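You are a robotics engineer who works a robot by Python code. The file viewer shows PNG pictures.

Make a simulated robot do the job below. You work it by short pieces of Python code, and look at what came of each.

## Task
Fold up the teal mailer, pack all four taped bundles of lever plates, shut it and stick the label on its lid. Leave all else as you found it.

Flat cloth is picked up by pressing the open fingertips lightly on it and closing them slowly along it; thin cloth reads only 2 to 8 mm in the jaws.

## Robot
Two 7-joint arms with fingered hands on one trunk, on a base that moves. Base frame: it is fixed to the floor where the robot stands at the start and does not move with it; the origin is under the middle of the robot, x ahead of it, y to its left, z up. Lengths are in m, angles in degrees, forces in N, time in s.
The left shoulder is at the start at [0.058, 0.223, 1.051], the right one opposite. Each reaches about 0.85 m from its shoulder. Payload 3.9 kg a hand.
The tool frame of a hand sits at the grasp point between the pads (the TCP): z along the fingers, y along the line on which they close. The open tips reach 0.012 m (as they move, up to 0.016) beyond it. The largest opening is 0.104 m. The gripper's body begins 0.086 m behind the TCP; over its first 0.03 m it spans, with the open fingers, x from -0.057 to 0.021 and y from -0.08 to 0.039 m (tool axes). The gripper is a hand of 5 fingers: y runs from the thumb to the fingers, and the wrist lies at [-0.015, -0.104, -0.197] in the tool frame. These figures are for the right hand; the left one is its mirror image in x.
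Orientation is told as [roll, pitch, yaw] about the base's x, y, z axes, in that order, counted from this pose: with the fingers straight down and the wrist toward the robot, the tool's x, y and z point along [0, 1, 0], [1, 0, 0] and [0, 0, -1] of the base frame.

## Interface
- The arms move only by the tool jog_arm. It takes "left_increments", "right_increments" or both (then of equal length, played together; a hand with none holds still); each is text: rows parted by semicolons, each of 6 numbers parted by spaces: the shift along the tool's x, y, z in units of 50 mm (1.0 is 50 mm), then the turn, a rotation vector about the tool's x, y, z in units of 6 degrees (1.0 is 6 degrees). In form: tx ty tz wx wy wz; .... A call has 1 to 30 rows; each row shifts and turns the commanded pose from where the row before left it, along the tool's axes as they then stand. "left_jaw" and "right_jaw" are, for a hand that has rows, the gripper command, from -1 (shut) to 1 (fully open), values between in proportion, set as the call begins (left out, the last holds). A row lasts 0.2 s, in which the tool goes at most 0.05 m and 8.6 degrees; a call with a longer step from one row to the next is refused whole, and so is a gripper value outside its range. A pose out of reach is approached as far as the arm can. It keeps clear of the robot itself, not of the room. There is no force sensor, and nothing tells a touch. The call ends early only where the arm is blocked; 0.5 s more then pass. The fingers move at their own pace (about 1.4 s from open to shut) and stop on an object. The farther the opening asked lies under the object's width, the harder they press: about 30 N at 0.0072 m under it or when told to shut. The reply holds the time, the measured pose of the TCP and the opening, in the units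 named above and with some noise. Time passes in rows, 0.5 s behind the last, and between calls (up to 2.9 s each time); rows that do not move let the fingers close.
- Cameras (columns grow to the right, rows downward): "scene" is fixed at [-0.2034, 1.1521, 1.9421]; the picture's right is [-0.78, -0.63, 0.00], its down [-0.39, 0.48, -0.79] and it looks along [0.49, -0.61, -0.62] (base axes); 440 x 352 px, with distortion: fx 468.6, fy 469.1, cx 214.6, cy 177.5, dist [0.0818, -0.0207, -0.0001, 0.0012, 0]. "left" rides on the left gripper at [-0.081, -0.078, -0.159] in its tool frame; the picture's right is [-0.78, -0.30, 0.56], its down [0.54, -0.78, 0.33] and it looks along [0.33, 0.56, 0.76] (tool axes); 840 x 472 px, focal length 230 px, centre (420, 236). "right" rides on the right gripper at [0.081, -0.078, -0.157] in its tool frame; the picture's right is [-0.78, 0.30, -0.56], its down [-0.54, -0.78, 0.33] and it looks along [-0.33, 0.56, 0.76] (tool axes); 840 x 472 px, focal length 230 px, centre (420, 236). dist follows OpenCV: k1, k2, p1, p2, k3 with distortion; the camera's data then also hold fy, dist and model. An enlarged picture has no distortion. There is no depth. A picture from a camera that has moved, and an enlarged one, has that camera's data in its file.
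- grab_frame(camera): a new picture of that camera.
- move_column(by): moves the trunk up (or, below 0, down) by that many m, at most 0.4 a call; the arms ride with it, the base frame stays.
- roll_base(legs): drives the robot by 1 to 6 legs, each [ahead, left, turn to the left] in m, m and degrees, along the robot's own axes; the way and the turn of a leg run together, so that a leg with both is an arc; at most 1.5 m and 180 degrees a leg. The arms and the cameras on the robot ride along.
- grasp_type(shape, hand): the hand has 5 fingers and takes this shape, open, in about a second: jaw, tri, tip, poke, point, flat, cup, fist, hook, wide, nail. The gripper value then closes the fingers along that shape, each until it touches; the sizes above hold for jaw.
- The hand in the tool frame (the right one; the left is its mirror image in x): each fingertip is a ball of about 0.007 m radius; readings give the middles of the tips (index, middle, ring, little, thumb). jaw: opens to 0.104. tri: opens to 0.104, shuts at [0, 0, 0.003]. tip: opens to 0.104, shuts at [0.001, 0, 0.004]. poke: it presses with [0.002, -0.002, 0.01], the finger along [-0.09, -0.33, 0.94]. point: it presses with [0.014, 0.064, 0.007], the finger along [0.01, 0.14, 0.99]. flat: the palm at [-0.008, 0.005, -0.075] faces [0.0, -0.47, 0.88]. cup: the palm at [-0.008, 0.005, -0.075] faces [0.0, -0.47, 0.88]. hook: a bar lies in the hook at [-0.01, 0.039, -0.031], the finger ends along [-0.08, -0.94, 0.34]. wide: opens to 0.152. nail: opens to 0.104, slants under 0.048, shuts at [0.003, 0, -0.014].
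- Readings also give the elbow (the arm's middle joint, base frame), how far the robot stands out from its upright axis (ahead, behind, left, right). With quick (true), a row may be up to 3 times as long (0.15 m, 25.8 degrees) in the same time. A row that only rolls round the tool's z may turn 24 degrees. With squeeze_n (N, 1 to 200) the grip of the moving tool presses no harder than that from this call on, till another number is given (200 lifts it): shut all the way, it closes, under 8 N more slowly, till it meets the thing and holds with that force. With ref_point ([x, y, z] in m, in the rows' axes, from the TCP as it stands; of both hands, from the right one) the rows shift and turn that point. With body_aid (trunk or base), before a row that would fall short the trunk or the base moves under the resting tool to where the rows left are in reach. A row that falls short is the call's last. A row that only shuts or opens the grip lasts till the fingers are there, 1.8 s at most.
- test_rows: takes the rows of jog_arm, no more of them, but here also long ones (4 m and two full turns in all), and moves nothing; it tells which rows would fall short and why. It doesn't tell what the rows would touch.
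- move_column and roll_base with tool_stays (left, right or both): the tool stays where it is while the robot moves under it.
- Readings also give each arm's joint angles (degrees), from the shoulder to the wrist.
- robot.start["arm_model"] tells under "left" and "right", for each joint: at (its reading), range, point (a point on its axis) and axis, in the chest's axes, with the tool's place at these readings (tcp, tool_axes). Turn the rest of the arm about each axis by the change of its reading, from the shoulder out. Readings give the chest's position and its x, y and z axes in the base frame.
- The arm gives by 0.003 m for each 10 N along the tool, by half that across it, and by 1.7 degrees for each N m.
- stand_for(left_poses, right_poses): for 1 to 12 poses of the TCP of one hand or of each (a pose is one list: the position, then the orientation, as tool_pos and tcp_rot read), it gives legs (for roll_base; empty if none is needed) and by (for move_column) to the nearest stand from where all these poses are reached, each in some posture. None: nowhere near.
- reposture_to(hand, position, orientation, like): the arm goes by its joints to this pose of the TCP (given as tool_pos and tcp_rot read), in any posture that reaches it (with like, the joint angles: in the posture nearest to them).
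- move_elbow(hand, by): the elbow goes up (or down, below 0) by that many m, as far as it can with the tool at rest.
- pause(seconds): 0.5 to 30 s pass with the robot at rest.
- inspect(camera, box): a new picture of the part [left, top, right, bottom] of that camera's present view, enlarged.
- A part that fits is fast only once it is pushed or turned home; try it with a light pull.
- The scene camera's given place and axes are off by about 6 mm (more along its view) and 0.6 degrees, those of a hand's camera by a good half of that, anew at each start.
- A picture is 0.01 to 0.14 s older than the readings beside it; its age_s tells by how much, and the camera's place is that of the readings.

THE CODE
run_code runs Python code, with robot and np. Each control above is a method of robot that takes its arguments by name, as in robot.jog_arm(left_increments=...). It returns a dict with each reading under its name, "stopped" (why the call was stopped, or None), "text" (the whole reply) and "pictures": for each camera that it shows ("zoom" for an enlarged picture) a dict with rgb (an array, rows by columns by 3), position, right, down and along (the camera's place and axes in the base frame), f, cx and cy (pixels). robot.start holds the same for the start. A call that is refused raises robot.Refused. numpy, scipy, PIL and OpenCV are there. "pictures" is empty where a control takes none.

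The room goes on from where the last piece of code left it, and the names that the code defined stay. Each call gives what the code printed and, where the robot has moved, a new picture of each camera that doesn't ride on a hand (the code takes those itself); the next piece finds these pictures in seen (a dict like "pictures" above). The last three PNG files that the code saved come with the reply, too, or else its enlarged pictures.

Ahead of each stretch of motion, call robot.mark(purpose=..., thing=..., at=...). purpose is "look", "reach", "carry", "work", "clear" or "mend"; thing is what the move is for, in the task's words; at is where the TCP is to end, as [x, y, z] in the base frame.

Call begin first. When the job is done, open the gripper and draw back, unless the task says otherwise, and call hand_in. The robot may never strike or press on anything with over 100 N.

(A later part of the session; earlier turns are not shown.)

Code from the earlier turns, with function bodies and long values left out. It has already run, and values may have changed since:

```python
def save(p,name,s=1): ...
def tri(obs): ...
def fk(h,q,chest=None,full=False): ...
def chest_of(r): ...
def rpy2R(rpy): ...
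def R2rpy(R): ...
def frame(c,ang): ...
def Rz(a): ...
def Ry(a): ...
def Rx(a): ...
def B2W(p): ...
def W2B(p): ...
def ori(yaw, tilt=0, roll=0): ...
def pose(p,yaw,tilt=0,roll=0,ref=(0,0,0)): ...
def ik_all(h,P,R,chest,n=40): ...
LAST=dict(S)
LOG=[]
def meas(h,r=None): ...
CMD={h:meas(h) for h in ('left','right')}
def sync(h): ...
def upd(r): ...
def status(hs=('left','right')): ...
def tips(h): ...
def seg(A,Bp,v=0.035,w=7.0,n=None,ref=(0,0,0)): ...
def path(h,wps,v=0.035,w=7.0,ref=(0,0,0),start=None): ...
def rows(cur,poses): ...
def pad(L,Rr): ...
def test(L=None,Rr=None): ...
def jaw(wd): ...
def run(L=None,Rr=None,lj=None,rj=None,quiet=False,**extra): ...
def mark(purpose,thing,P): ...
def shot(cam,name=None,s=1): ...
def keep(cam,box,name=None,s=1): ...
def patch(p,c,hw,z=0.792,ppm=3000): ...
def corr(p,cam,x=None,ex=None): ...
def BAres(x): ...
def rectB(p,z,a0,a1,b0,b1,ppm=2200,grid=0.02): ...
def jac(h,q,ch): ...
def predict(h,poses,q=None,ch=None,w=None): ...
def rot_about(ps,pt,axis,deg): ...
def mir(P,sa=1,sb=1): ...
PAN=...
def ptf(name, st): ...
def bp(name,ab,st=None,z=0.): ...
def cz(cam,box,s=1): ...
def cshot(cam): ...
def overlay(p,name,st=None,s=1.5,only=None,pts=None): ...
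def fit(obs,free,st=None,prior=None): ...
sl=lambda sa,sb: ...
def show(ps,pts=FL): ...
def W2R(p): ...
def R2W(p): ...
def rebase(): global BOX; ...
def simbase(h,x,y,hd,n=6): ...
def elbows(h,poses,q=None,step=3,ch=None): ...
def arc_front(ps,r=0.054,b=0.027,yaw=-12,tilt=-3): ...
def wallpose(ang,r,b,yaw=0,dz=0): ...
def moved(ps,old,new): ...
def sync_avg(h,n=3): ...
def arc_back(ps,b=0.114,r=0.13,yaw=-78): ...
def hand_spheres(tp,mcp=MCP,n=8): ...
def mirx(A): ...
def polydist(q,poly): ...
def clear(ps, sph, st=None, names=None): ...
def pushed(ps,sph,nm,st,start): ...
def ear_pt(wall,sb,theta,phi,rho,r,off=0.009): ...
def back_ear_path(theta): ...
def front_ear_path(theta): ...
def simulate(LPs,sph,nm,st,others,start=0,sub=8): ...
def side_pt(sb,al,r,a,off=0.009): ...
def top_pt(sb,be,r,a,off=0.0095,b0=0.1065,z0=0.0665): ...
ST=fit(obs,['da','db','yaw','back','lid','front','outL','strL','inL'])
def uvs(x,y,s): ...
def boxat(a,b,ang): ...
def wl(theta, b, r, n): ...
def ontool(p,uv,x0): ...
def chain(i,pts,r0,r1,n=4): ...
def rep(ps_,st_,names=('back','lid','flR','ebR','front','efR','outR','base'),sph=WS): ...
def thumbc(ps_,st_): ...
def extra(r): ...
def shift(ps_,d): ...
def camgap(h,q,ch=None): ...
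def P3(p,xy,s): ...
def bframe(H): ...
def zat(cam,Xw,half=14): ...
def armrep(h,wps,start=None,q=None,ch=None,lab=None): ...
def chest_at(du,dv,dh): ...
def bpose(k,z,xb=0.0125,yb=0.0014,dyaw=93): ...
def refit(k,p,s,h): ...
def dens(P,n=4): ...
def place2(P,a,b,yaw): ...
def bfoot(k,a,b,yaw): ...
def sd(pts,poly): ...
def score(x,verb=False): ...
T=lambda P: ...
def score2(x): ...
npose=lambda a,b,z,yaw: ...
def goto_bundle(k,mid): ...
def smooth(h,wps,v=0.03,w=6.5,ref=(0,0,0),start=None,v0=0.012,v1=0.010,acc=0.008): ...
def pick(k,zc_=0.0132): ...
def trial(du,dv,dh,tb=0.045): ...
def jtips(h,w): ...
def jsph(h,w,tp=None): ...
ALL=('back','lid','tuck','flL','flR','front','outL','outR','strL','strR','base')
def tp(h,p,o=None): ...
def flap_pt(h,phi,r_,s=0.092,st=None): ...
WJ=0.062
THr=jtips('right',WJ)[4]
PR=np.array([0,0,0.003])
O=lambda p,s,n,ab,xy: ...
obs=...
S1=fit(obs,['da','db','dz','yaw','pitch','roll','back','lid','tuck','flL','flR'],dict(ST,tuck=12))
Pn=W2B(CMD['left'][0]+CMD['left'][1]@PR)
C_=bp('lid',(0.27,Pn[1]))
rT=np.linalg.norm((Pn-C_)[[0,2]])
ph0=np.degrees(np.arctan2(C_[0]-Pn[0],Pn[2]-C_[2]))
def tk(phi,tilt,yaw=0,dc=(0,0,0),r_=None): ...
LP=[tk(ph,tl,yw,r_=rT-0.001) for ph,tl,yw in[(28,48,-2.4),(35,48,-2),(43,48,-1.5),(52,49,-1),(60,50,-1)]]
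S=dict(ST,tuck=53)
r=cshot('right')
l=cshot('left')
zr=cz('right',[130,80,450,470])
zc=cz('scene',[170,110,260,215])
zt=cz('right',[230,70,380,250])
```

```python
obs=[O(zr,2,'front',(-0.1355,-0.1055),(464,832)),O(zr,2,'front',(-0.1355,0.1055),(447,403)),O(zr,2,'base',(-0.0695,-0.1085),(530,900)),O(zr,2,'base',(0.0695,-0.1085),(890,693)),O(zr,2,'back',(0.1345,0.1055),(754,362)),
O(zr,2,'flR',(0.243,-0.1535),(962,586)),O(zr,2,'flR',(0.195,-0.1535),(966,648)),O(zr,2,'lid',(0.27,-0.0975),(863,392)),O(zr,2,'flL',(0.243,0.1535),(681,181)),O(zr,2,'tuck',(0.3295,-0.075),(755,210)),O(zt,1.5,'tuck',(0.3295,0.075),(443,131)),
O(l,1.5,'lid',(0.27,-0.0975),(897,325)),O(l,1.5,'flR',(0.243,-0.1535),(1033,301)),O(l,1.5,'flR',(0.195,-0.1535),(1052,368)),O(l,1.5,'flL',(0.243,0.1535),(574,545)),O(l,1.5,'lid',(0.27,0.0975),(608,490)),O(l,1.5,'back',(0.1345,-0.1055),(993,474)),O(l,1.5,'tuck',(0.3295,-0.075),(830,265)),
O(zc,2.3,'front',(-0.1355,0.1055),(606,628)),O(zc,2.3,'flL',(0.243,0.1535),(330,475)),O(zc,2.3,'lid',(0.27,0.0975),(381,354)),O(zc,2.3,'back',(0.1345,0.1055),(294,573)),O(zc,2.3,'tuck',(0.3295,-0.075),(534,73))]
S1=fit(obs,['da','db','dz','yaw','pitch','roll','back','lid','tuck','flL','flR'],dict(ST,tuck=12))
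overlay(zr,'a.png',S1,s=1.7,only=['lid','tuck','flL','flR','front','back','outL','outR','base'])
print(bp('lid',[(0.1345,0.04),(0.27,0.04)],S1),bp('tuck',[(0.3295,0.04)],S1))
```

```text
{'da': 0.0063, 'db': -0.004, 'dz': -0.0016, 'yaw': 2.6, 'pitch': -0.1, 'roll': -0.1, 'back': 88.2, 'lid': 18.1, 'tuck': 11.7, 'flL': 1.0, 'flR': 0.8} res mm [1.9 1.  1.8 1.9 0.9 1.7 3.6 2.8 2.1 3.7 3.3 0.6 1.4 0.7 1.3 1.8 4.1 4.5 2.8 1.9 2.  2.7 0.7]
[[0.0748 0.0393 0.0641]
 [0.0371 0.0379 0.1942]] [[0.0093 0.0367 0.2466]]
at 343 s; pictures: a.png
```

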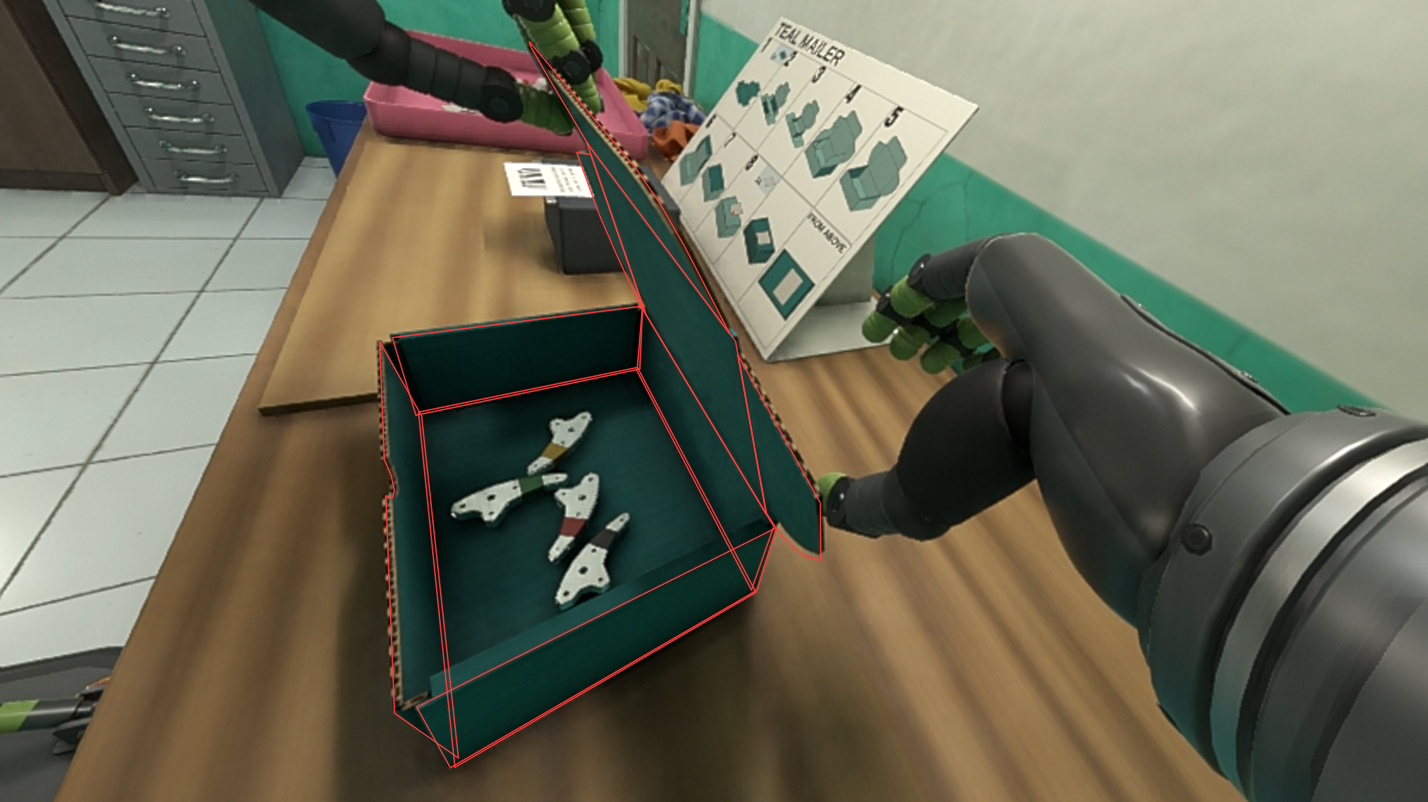

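```python
print(robot.test_rows(left_increments='0 0 0 0 0 0')['text'])
r=robot.pause(seconds=0.5);upd(r);status();print(r['text'])
print(len(LOG),type(LOG[-1]))
zc2=cz('scene',[120,60,330,230]);save(zc2,'a.png',2.3)
```

```text
every row is in reach
left fingertips at the last pose, as now bent (base frame): [[0.669, 0.093, 1.024], [0.663, 0.107, 1.025], [0.655, 0.124, 1.026], [0.642, 0.135, 1.036], [0.658, 0.095, 1.015]]
left box [0.0138 0.0408 0.2328] err mm [-1.2 -1.  10. ] deg [ 0.3 -0.2  0.1] w 0.0022 jaw q [134.6, 5.4, -118.8, 113.8, 37.0, -99.0, 124.1] elbow u,v,z 0.47 0.15 1.2365
right box [ 0.0934 -0.1233  0.1703] err mm [-1.3 -1.7 -0.2] deg [0.1 0.1 0.1] w 0.0608 jaw q [86.4, 19.0, -29.2, 36.8, 97.6, -85.2, -42.5] elbow u,v,z 0.41 -0.4 1.0026
stopped None t 343.9 base [0.1072, 0.0057, 8.3] chest [0.1235, 0.0076, 1.0624]
time_s: 343.9
left_tool_pos: [0.6595, 0.0936, 1.0328]
left_tcp_rot: [0.4, -50.2, 19.8]
left_gripper_width: 0.0022
left_shape: jaw
left_fingertips: [[-0.0039, 0.0047, 0.0046], [0.0091, 0.0047, 0.0045], [0.0278, 0.0041, 0.0007], [0.0431, 0.0063, -0.012], [0.0003, -0.0077, 0.0009]]
left_joint angles: [134.6, 5.4, -118.8, 113.8, 37.0, -99.0, 124.1]
left_elbow: [0.3985, 0.2886, 1.2365]
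right_tool_pos: [0.7927, -0.031, 0.9703]
right_tcp_rot: [25.1, -25.0, 63.3]
right_gripper_width: 0.0608
right_shape: jaw
right_fingertips: [[0.0066, 0.0364, 0.0049], [-0.0105, 0.0376, 0.0037], [-0.0276, 0.0387, 0.0004], [-0.0432, 0.0415, -0.0119], [0.0002, -0.0391, 0.0021]]
right_joint angles: [86.4, 19.0, -29.2, 36.8, 97.6, -85.2, -42.5]
right_elbow: [0.5134, -0.2594, 1.0026]
trunk travel left (down, up): [-0.178, 0.213]
robot x, y, heading: [0.1072, 0.0057, 8.3]
stands out: [0.749, 0.423, 0.308, 0.394]
chest position: [0.1235, 0.0076, 1.0624]
chest axes: [[0.9768, 0.1411, -0.1613], [-0.1427, 0.9898, 0.002], [0.1599, 0.0211, 0.9869]]
125 <class 'dict'>
at 344 s; pictures: scene, a.png
```

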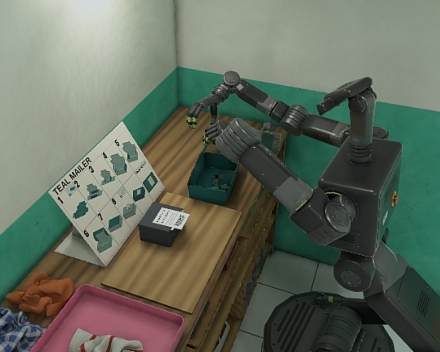

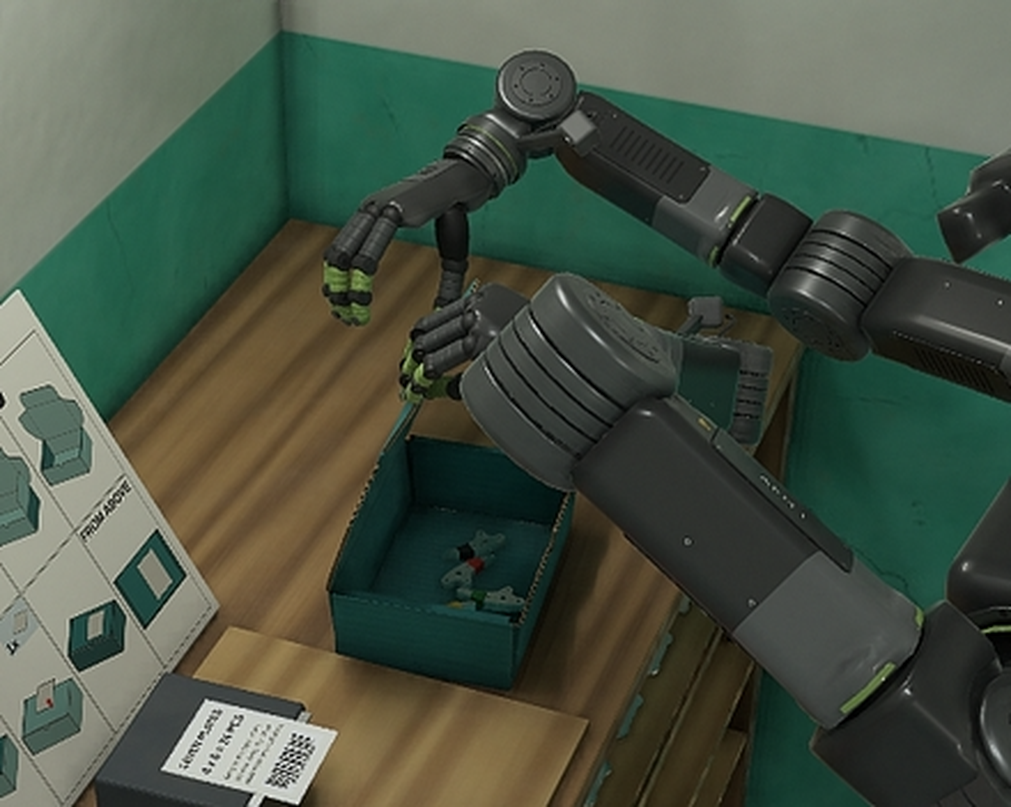

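```python
ST.update(S1);ST.update(dz=0,pitch=0,roll=0);rebase()
Pn=W2B(CMD['left'][0]+CMD['left'][1]@PR);print(Pn)
LP=[pose(Pn+[da,0,dz],yw,tl,0,PR) for da,dz,tl,yw in[(0.003,0.002,53,-3.3),(0.007,0.002,56,-3),(0.012,0.001,58,-2.7),(0.016,0,59,-2.5)]]
if test(LP):
    run(LP);print(tips('left').round(4))
zr=cz('right',[130,80,450,470]);overlay(zr,'a.png',ST,s=1.7,only=['lid','tuck','flL','flR','front','back','outL','outR','base'])
```

```text
box in room [0.0169 0.1609 0.    ] 5.9
[0.0131 0.0451 0.2209]
TEST: every row is in reach
left box [0.0264 0.0454 0.2296] err mm [-0.1  0.2  7.2] deg [ 0.2 -0.1 -0.6] w 0.0023 jaw q [133.1, 2.1, -124.8, 112.3, 29.1, -103.3, 129.0] elbow u,v,z 0.47 0.14 1.2265
stopped None t 345.2 base [0.1073, 0.0058, 8.3] chest [0.1243, 0.0085, 1.0611]
[[0.0311 0.0425 0.2307]
 [0.0317 0.0568 0.2314]
 [0.0306 0.073  0.2329]
 [0.0232 0.0881 0.2416]
 [0.0231 0.0464 0.2207]]
at 345 s; pictures: scene, a.png
```

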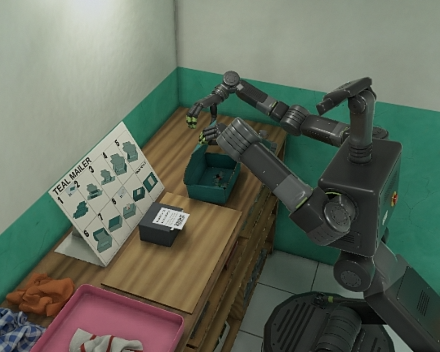

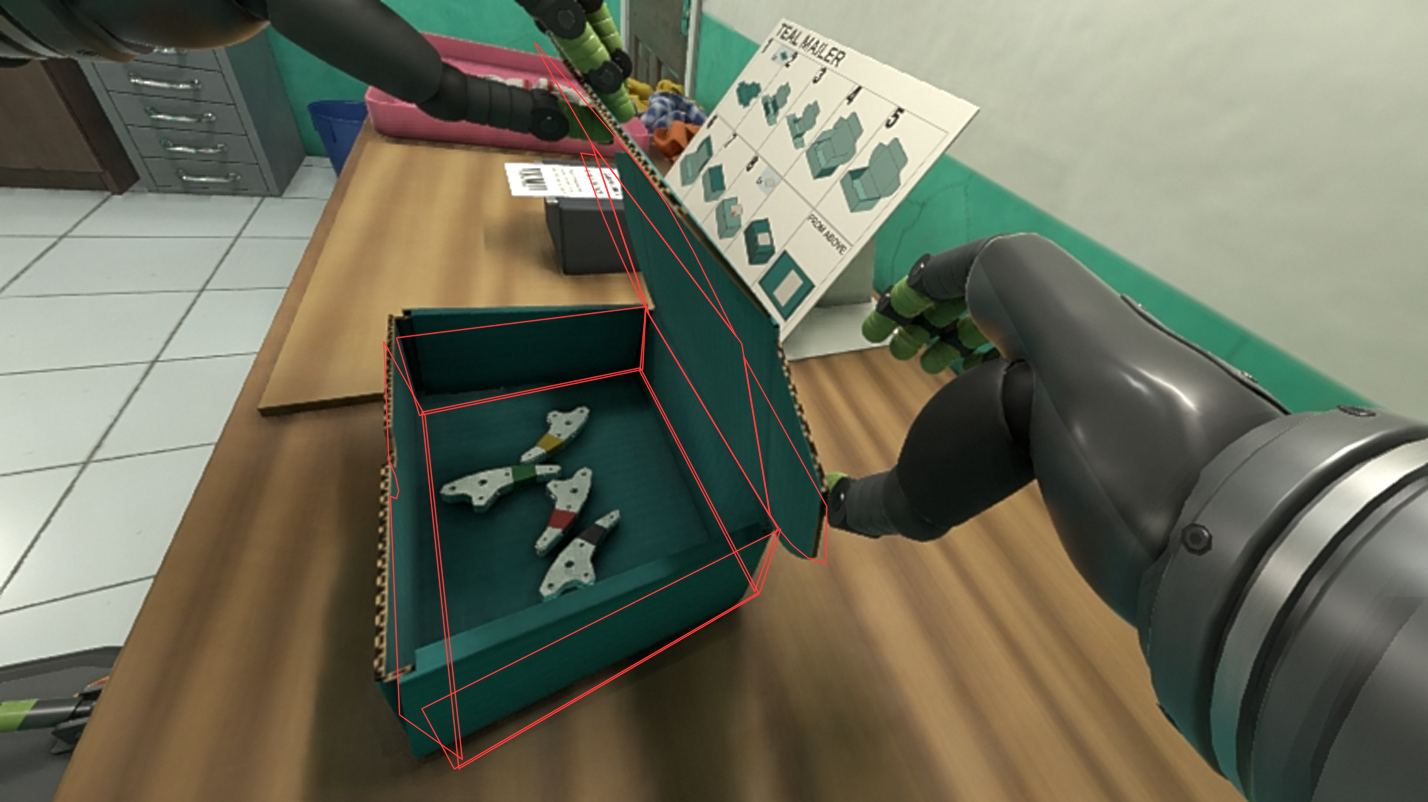

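```python
save(zr,'a.png',2.0)
zc=cz('scene',[170,110,260,215]);save(zc,'b.png',2.3)
l=cshot('left');save(l,'c.png',1.5)
```

```text
at 345 s; pictures: a.png, b.png, c.png
```

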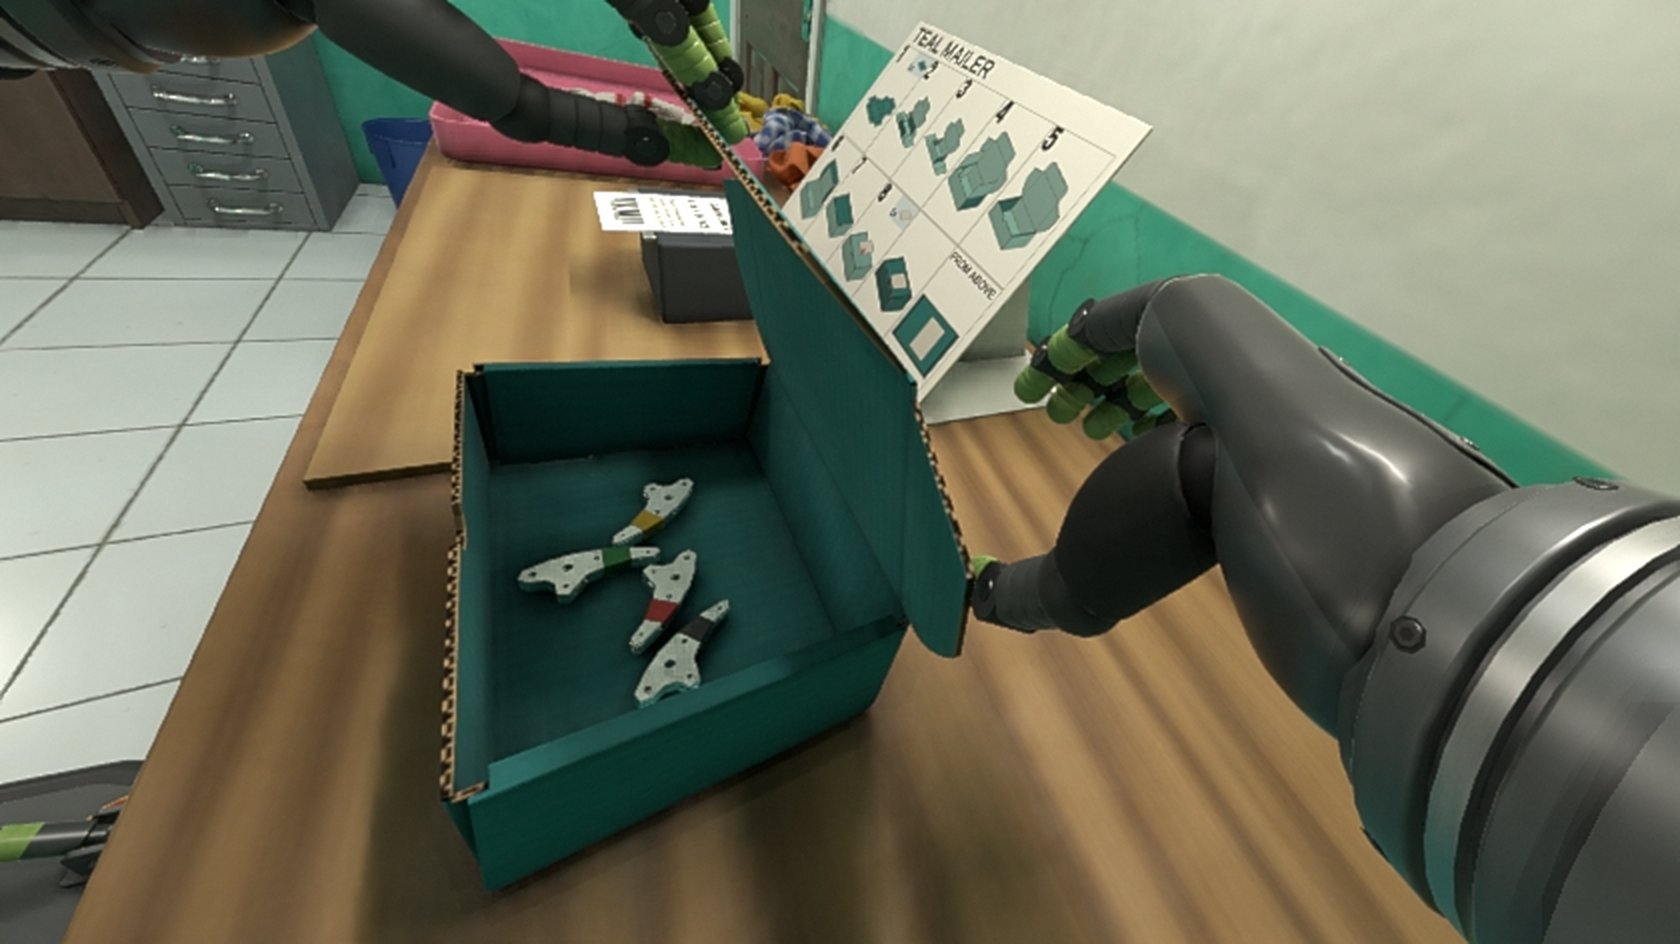

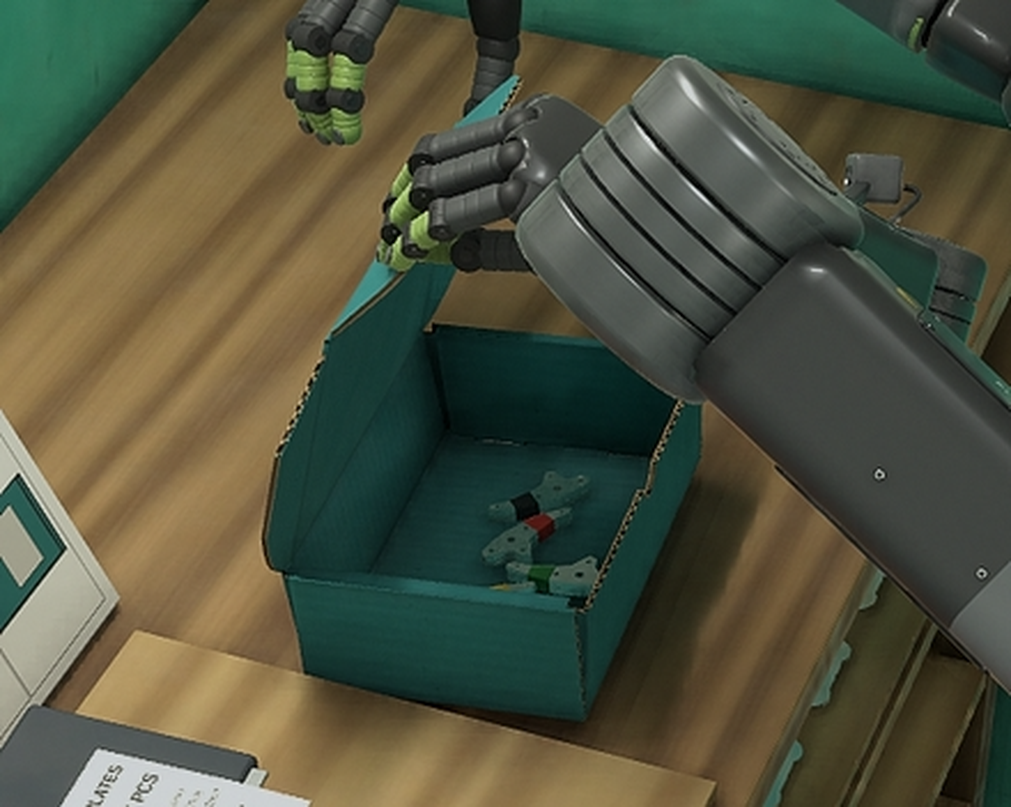

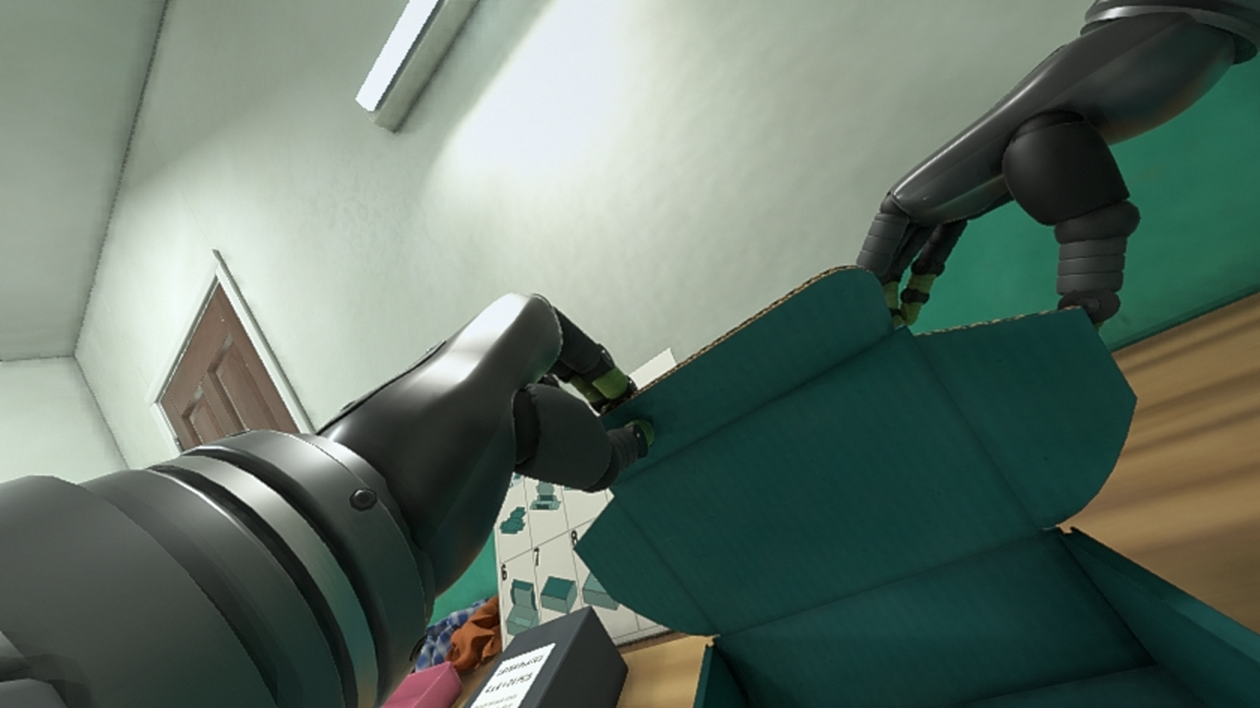

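```python
obs=[O(zr,2,'front',(-0.1355,-0.1055),(445,797)),O(zr,2,'front',(-0.1355,0.1055),(460,373)),O(zr,2,'base',(-0.0695,-0.1085),(492,890)),O(zr,2,'base',(0.0695,-0.1085),(868,710)),O(zr,2,'back',(0.1345,0.1055),(766,362)),
O(zr,2,'flR',(0.243,-0.1535),(970,575)),O(zr,2,'flR',(0.195,-0.1535),(960,654)),O(zr,2,'lid',(0.27,-0.0975),(914,381)),O(zr,2,'flL',(0.243,0.1535),(725,182)),O(zr,2,'tuck',(0.3295,-0.075),(780,220)),
O(l,1.5,'lid',(0.27,-0.0975),(905,326)),O(l,1.5,'flR',(0.243,-0.1535),(1083,308)),O(l,1.5,'flR',(0.195,-0.1535),(1137,398)),O(l,1.5,'flL',(0.243,0.1535),(574,546)),O(l,1.5,'lid',(0.27,0.0975),(610,490)),O(l,1.5,'back',(0.1345,-0.1055),(1059,526)),O(l,1.5,'tuck',(0.3295,-0.075),(828,268)),
O(zc,2.3,'front',(-0.1355,0.1055),(584,612)),O(zc,2.3,'flL',(0.243,0.1535),(277,455)),O(zc,2.3,'lid',(0.27,0.0975),(328,340)),O(zc,2.3,'back',(0.1345,0.1055),(282,572)),O(zc,2.3,'tuck',(0.3295,-0.075),(516,77)),O(zc,2.3,'base',(-0.0695,0.1085),(585,719))]
S1=fit(obs,['da','db','dz','yaw','pitch','roll','back','lid','tuck','flL','flR'],dict(ST,tuck=35))
overlay(zr,'a.png',S1,s=1.7,only=['lid','tuck','flL','flR','front','back','outL','outR','base'])
print(bp('base',[(0.0695,0.045),(-0.0695,0.045)],S1),bp('lid',[(0.1345,0.045),(0.27,0.045)],S1),bp('tuck',[(0.3295,0.045)],S1))
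print(tips('right').round(4));rep(meas('right'),S1,ALL,jsph('right',0.061))
```

```text
{'da': -0.0057, 'db': 0.0038, 'dz': 0.0068, 'yaw': -2.1, 'pitch': -5.7, 'roll': -0.2, 'back': 84.8, 'lid': 20.4, 'tuck': 29.9, 'flL': -0.9, 'flR': 9.2} res mm [1.7 1.7 0.7 3.4 3.2 1.6 1.3 0.9 2.1 2.5 0.3 0.1 0.4 2.  1.3 2.1 1.8 2.2 2.1 1.4 0.6 1.6 1.8]
[[ 0.065   0.0462  0.0022]
 [-0.0732  0.0513  0.016 ]] [[0.076  0.0461 0.0646]
 [0.0537 0.0475 0.1982]] [[0.0163 0.049  0.2437]]
[[ 0.1024 -0.0939  0.1833]
 [ 0.1154 -0.1039  0.1782]
 [ 0.1284 -0.1151  0.1749]
 [ 0.1412 -0.1295  0.1802]
 [ 0.0552 -0.1431  0.1504]]
zmin 0.144 {'flR': (np.float64(-3.7), 4, -1)}
at 345 s; pictures: a.png
```

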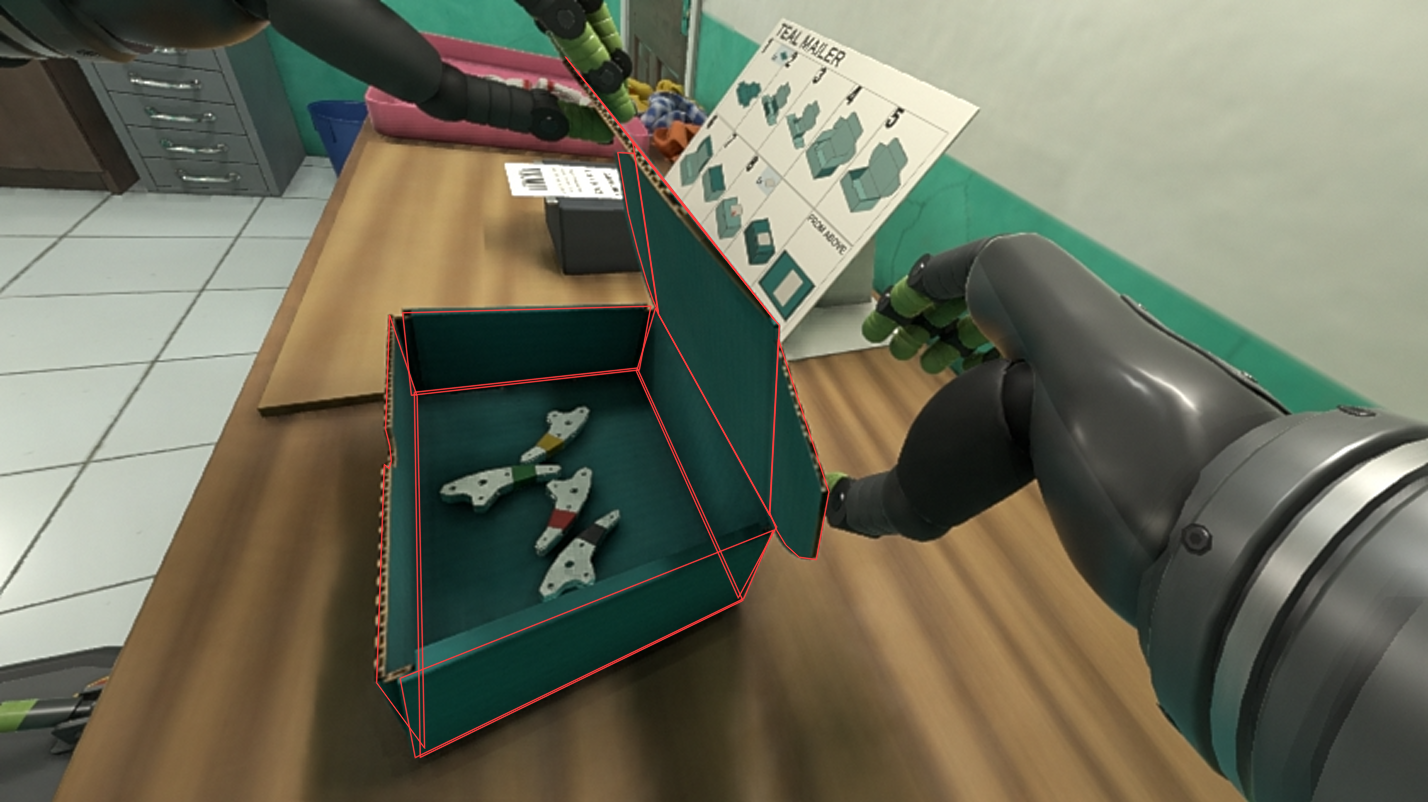

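```python
ST.update(S1);ST['roll']=0;rebase();print({k:round(v,4) for k,v in ST.items()})
print(W2B(CMD['right'][0]+CMD['right'][1]@THr),flap_pt('right',9,0.046,0.086))
RP=[tp('right',flap_pt('right',ph,0.046-0.013*ph/107,0.086),(43+2*ph/107,25,25)) for ph in(16,26,37,48,59)]
simulate(RP,jsph('right',WJ),'flR',ST,('lid','tuck','back','outR','strR'),start=9)
if test(None,RP):
    mark('work','right side flap of the lid (fold it in)',tp('right',flap_pt('right',107,0.033,0.086))[0])
    run(None,RP);status(['left'])
S=dict(ST,flR=59)
zr=cz('right',[130,80,450,470]);overlay(zr,'a.png',S,s=1.7,only=['lid','tuck','flL','flR','front','back','outL','outR','base'])
l=cshot('left');overlay(l,'b.png',S,s=1.5,only=['lid','tuck','flL','flR','back'])
```

```text
box in room [0.0108 0.1641 0.    ] 3.8
{'front': 82.8196, 'back': 84.769, 'lid': 20.3756, 'tuck': 29.8668, 'ebL': 90, 'efL': 90, 'flL': -0.884, 'outL': 90, 'strL': 90, 'inL': 90, 'ebR': 90, 'efR': 90, 'flR': 9.1815, 'outR': 90, 'strR': 90, 'inR': 90, 'da': 0.0, 'db': 0.0, 'dz': 0.0068, 'yaw': 0.0, 'pitch': -5.6891, 'roll': 0}
[ 0.0669 -0.1441  0.152 ] [ 0.0672 -0.1441  0.1498]
flR 18 finger 4 side -1.0 gap -0.3 at [ 0.234 -0.155] | zmin 0.141 {}
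flR 28 finger 4 side -1.0 gap -0.0 at [ 0.22 -0.14] | zmin 0.140 {}
flR 39 finger 4 side -1.0 gap -0.1 at [ 0.22  -0.139] | zmin 0.139 {}
flR 50 finger 4 side -1.0 gap -0.1 at [ 0.22  -0.137] | zmin 0.138 {}
flR 61 finger 4 side -1.0 gap -0.1 at [ 0.22  -0.136] | zmin 0.137 {}
TEST: every row is in reach
right box [ 0.0624 -0.1039  0.1621] err mm [-1.1 -3.4 -1.3] deg [-0.3 -0.1 -0. ] w 0.064 jaw q [79.0, 22.1, -28.1, 52.6, 98.3, -84.5, -35.6] elbow u,v,z 0.39 -0.42 0.965
stopped None t 346.7 base [0.1072, 0.0058, 8.3] chest [0.1242, 0.0081, 1.0611]
left box [0.0308 0.0429 0.2291] err mm [0.  0.3 6.7] deg [ 0.2 -0.3 -0.5] w 0.0023 jaw q [133.0, 2.1, -125.0, 112.2, 29.0, -103.4, 129.1] elbow u,v,z 0.47 0.13 1.2276
stopped None t 346.7 base [0.1072, 0.0058, 8.3] chest [0.1242, 0.0081, 1.0611]
at 347 s; pictures: scene, a.png, b.png
```

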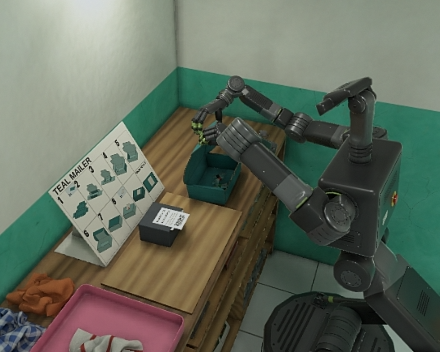

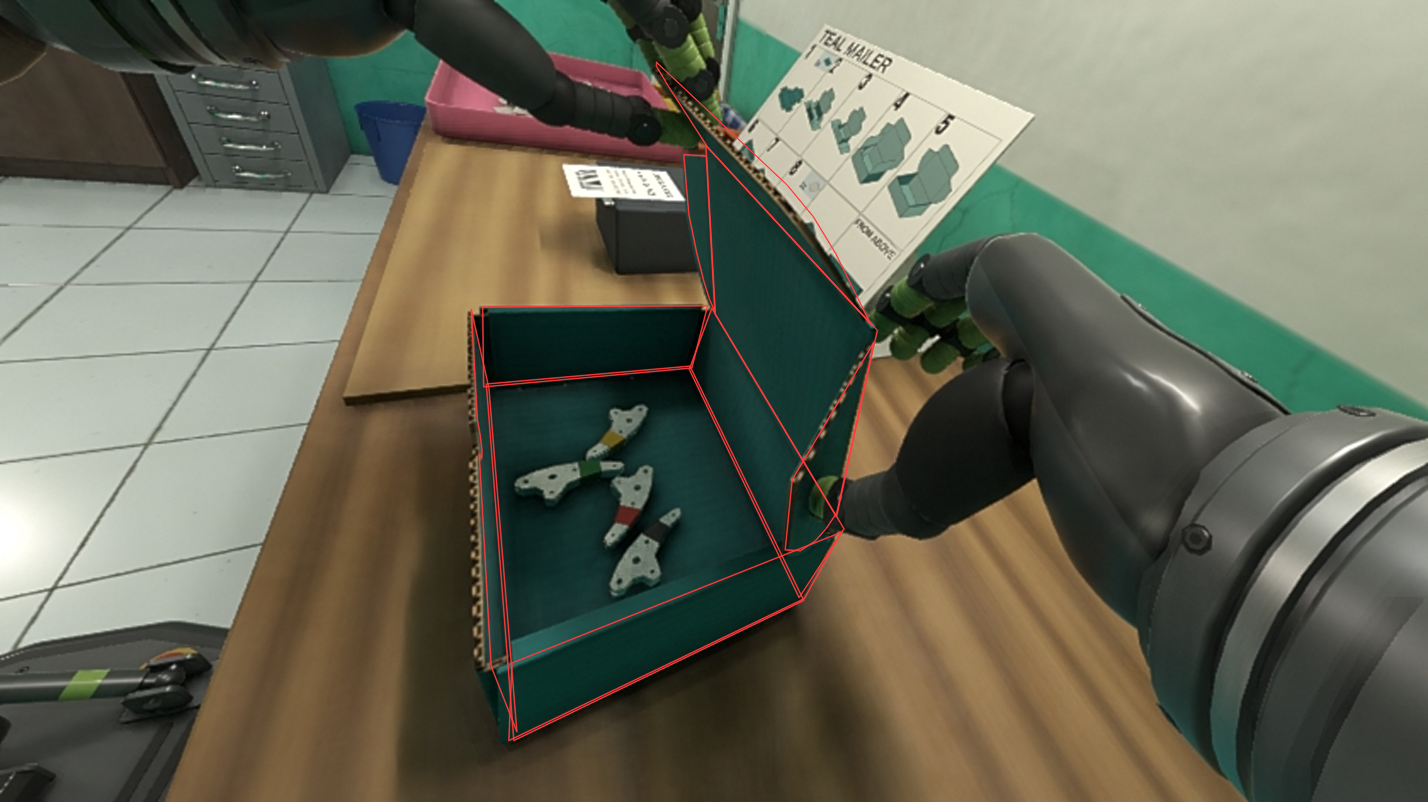

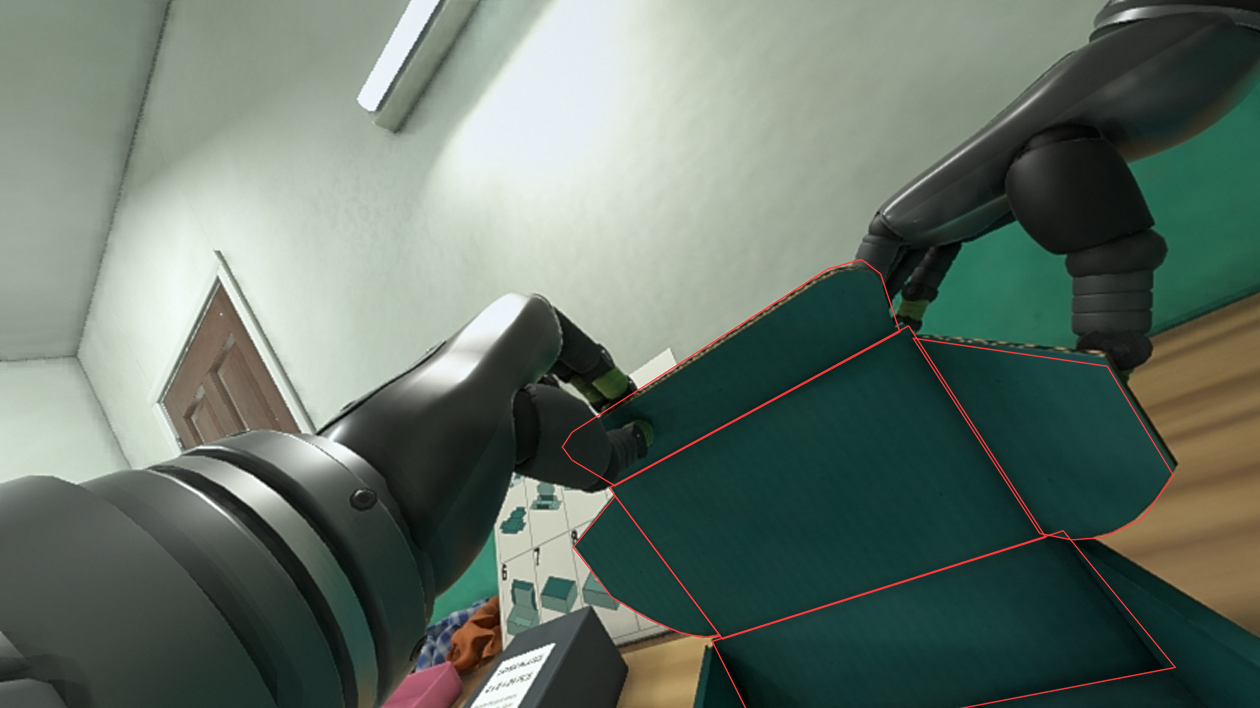

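```python
RP=[tp('right',flap_pt('right',ph,0.046-0.013*ph/107,0.086)+[0.001,0.002,0.001],(43+2*ph/107,25,25)) for ph in(72,85,97,107,112)]
simulate(RP,jsph('right',WJ),'flR',ST,('lid','tuck','back','outR','strR'),start=56)
if test(None,RP):
    run(None,RP);status(['left']);print(tips('right').round(4))
S=dict(ST,flR=110)
zr=cz('right',[130,80,450,470]);overlay(zr,'a.png',S,s=1.7,only=['lid','tuck','flL','flR','front','back','outL','outR','base'])
l=cshot('left');overlay(l,'b.png',S,s=1.5,only=['lid','tuck','flL','flR','back'])
```

```text
flR 60 finger 4 side 1.0 gap -6.9 at [ 0.221 -0.133] | zmin 0.138 {'lid': (10, 0)}
flR 72 finger 4 side 1.0 gap -6.2 at [ 0.221 -0.132] | zmin 0.138 {'lid': (8, 0)}
flR 84 finger 4 side 1.0 gap -6.2 at [ 0.221 -0.131] | zmin 0.138 {'lid': (8, 0)}
flR 93 finger 4 side 1.0 gap -5.7 at [ 0.221 -0.13 ] | zmin 0.138 {'lid': (9, 0)}
flR 98 finger 4 side 1.0 gap -5.8 at [ 0.221 -0.13 ] | zmin 0.138 {'lid': (10, 0)}
TEST: every row is in reach
right box [ 0.0588 -0.0678  0.163 ] err mm [-2.1 -1.4 -0.9] deg [ 0.1  0.1 -0.1] w 0.0609 jaw q [77.6, 21.5, -30.4, 58.6, 99.0, -81.4, -31.2] elbow u,v,z 0.39 -0.41 0.9575
stopped None t 348.3 base [0.1072, 0.0058, 8.3] chest [0.1243, 0.0083, 1.0595]
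left box [0.0301 0.042  0.231 ] err mm [-0.6 -0.6  8.6] deg [ 0.2 -0.3 -0.3] w 0.0022 jaw q [133.2, 2.1, -124.9, 112.3, 29.2, -103.6, 129.0] elbow u,v,z 0.47 0.14 1.227
stopped None t 348.3 base [0.1072, 0.0058, 8.3] chest [0.1243, 0.0083, 1.0595]
[[ 0.077  -0.0383  0.1769]
 [ 0.0909 -0.047   0.1718]
 [ 0.1048 -0.057   0.1684]
 [ 0.1189 -0.0703  0.1736]
 [ 0.0338 -0.0911  0.1439]]
at 348 s; pictures: scene, a.png, b.png
```

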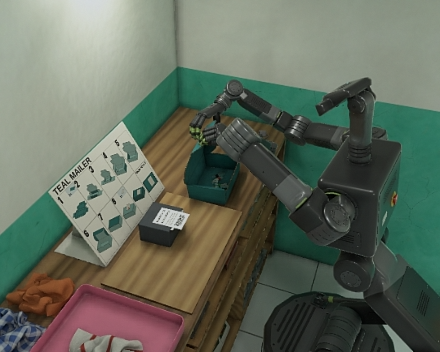

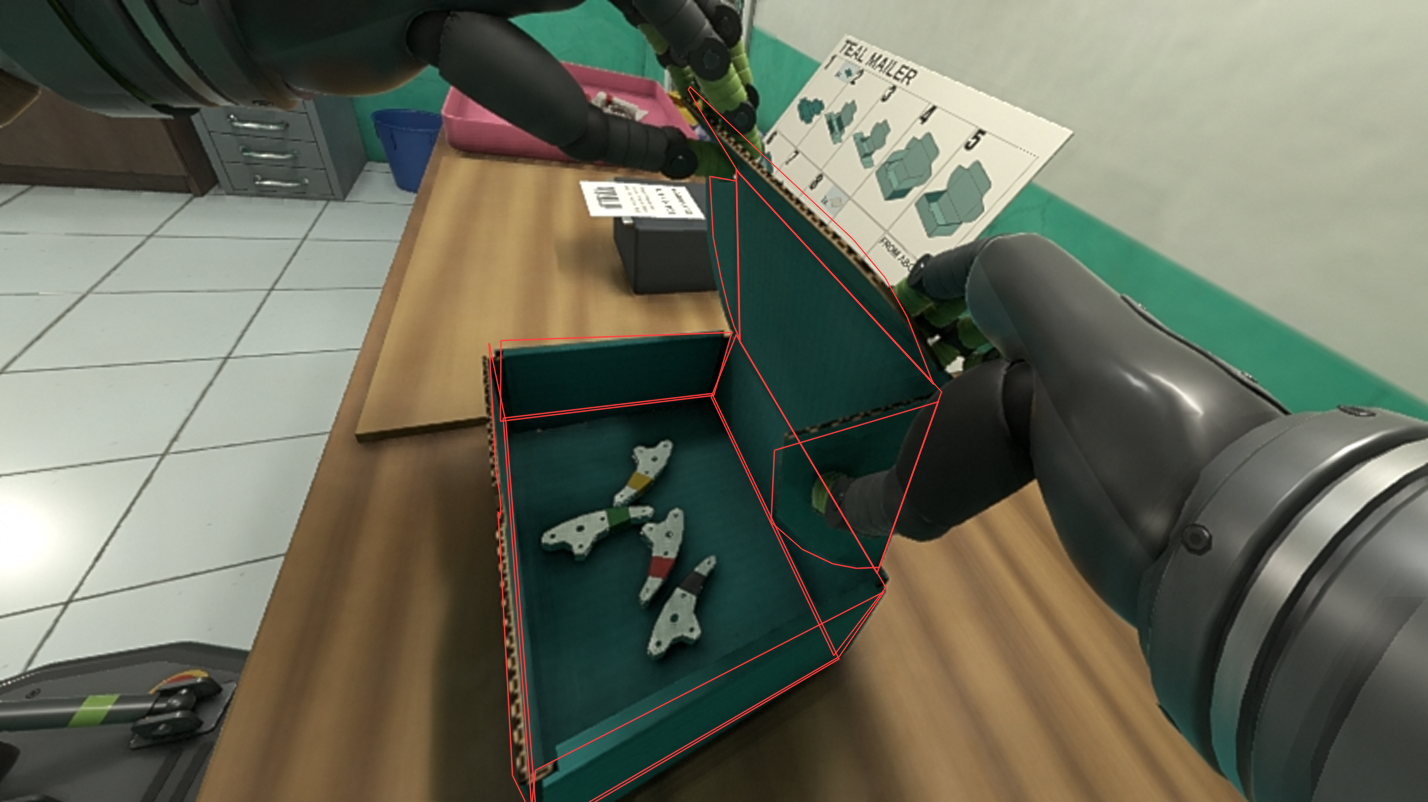

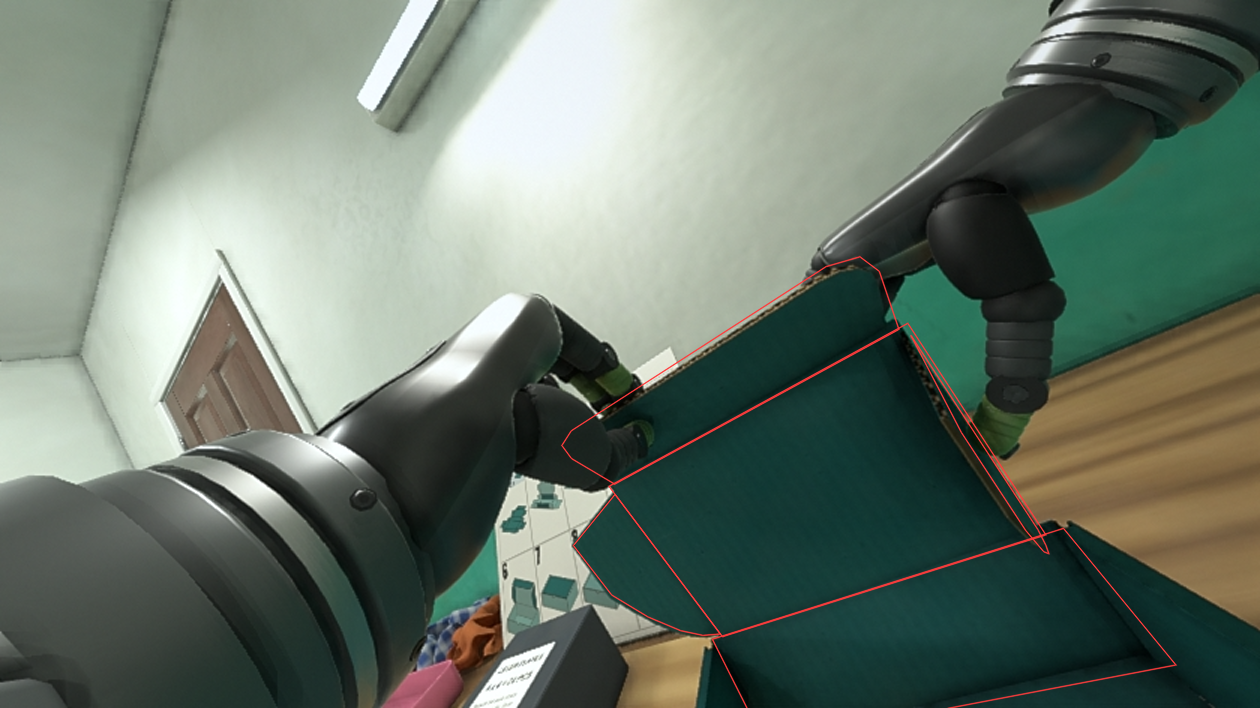

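```python
Pn=W2B(CMD['left'][0]+CMD['left'][1]@PR);print(Pn,W2B(meas('left')[0]+meas('left')[1]@PR))
C_=np.array([0.0605,Pn[1],0.198]);rT=0.040
LP=[tk(ph,tl,-0.5) for ph,tl in[(48,60),(55,60.5),(63,61),(72,61),(81,61),(90,61)]]
print([W2B(P+R@PR).round(4).tolist() for P,R in LP])
Q=elbows('left',LP,step=2)
if test(LP):
    mark('work','tuck flap of the teal mailer (fold it in)',LP[-1][0])
    run(LP[:3],None,lj=-0.99,squeeze_n=6);print(tips('left').round(4))
S=dict(ST,flR=115,tuck=55,pitch=0,dz=0,lid=11)
zr=cz('right',[130,80,450,470]);overlay(zr,'a.png',S,s=1.7,only=['lid','tuck','flL','flR','front','back','outL','outR','base'])
l=cshot('left');overlay(l,'b.png',S,s=1.5,only=['lid','tuck','flL','flR','back'])
```

```text
[0.0333 0.0426 0.2209] [0.0327 0.042  0.2295]
[[0.0308, 0.0426, 0.2248], [0.0277, 0.0426, 0.2209], [0.0249, 0.0426, 0.2162], [0.0225, 0.0426, 0.2104], [0.021, 0.0426, 0.2043], [0.0205, 0.0426, 0.198]]
l 0 [ 132.    1. -125.  112.   29. -105.  130.] elbow uvz 0.47 0.13 1.22 wrist 0.45 -0.11 1.03
l 2 [ 131.   -0. -126.  112.   28. -107.  131.] elbow uvz 0.47 0.12 1.22 wrist 0.44 -0.11 1.02
l 4 [ 130.   -1. -127.  113.   27. -108.  132.] elbow uvz 0.48 0.12 1.21 wrist 0.44 -0.11 1.01
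l 5 [ 129.   -1. -127.  113.   27. -109.  133.] elbow uvz 0.48 0.11 1.21 wrist 0.44 -0.11 1.0
TEST: every row is in reach
left box [0.0212 0.0446 0.2236] err mm [-1.  2.  6.] deg [-0.1 -0.2 -0.2] w 0.0014 jaw q [132.8, 0.4, -126.1, 113.8, 28.5, -107.0, 131.6] elbow u,v,z 0.47 0.13 1.2233
stopped None t 349.5 base [0.1072, 0.0058, 8.3] chest [0.1245, 0.0083, 1.059]
[[0.0271 0.0385 0.2258]
 [0.026  0.0563 0.2255]
 [0.023  0.0729 0.2258]
 [0.0129 0.0868 0.2325]
 [0.0185 0.0439 0.2146]]
at 349 s; pictures: scene, a.png, b.png
```

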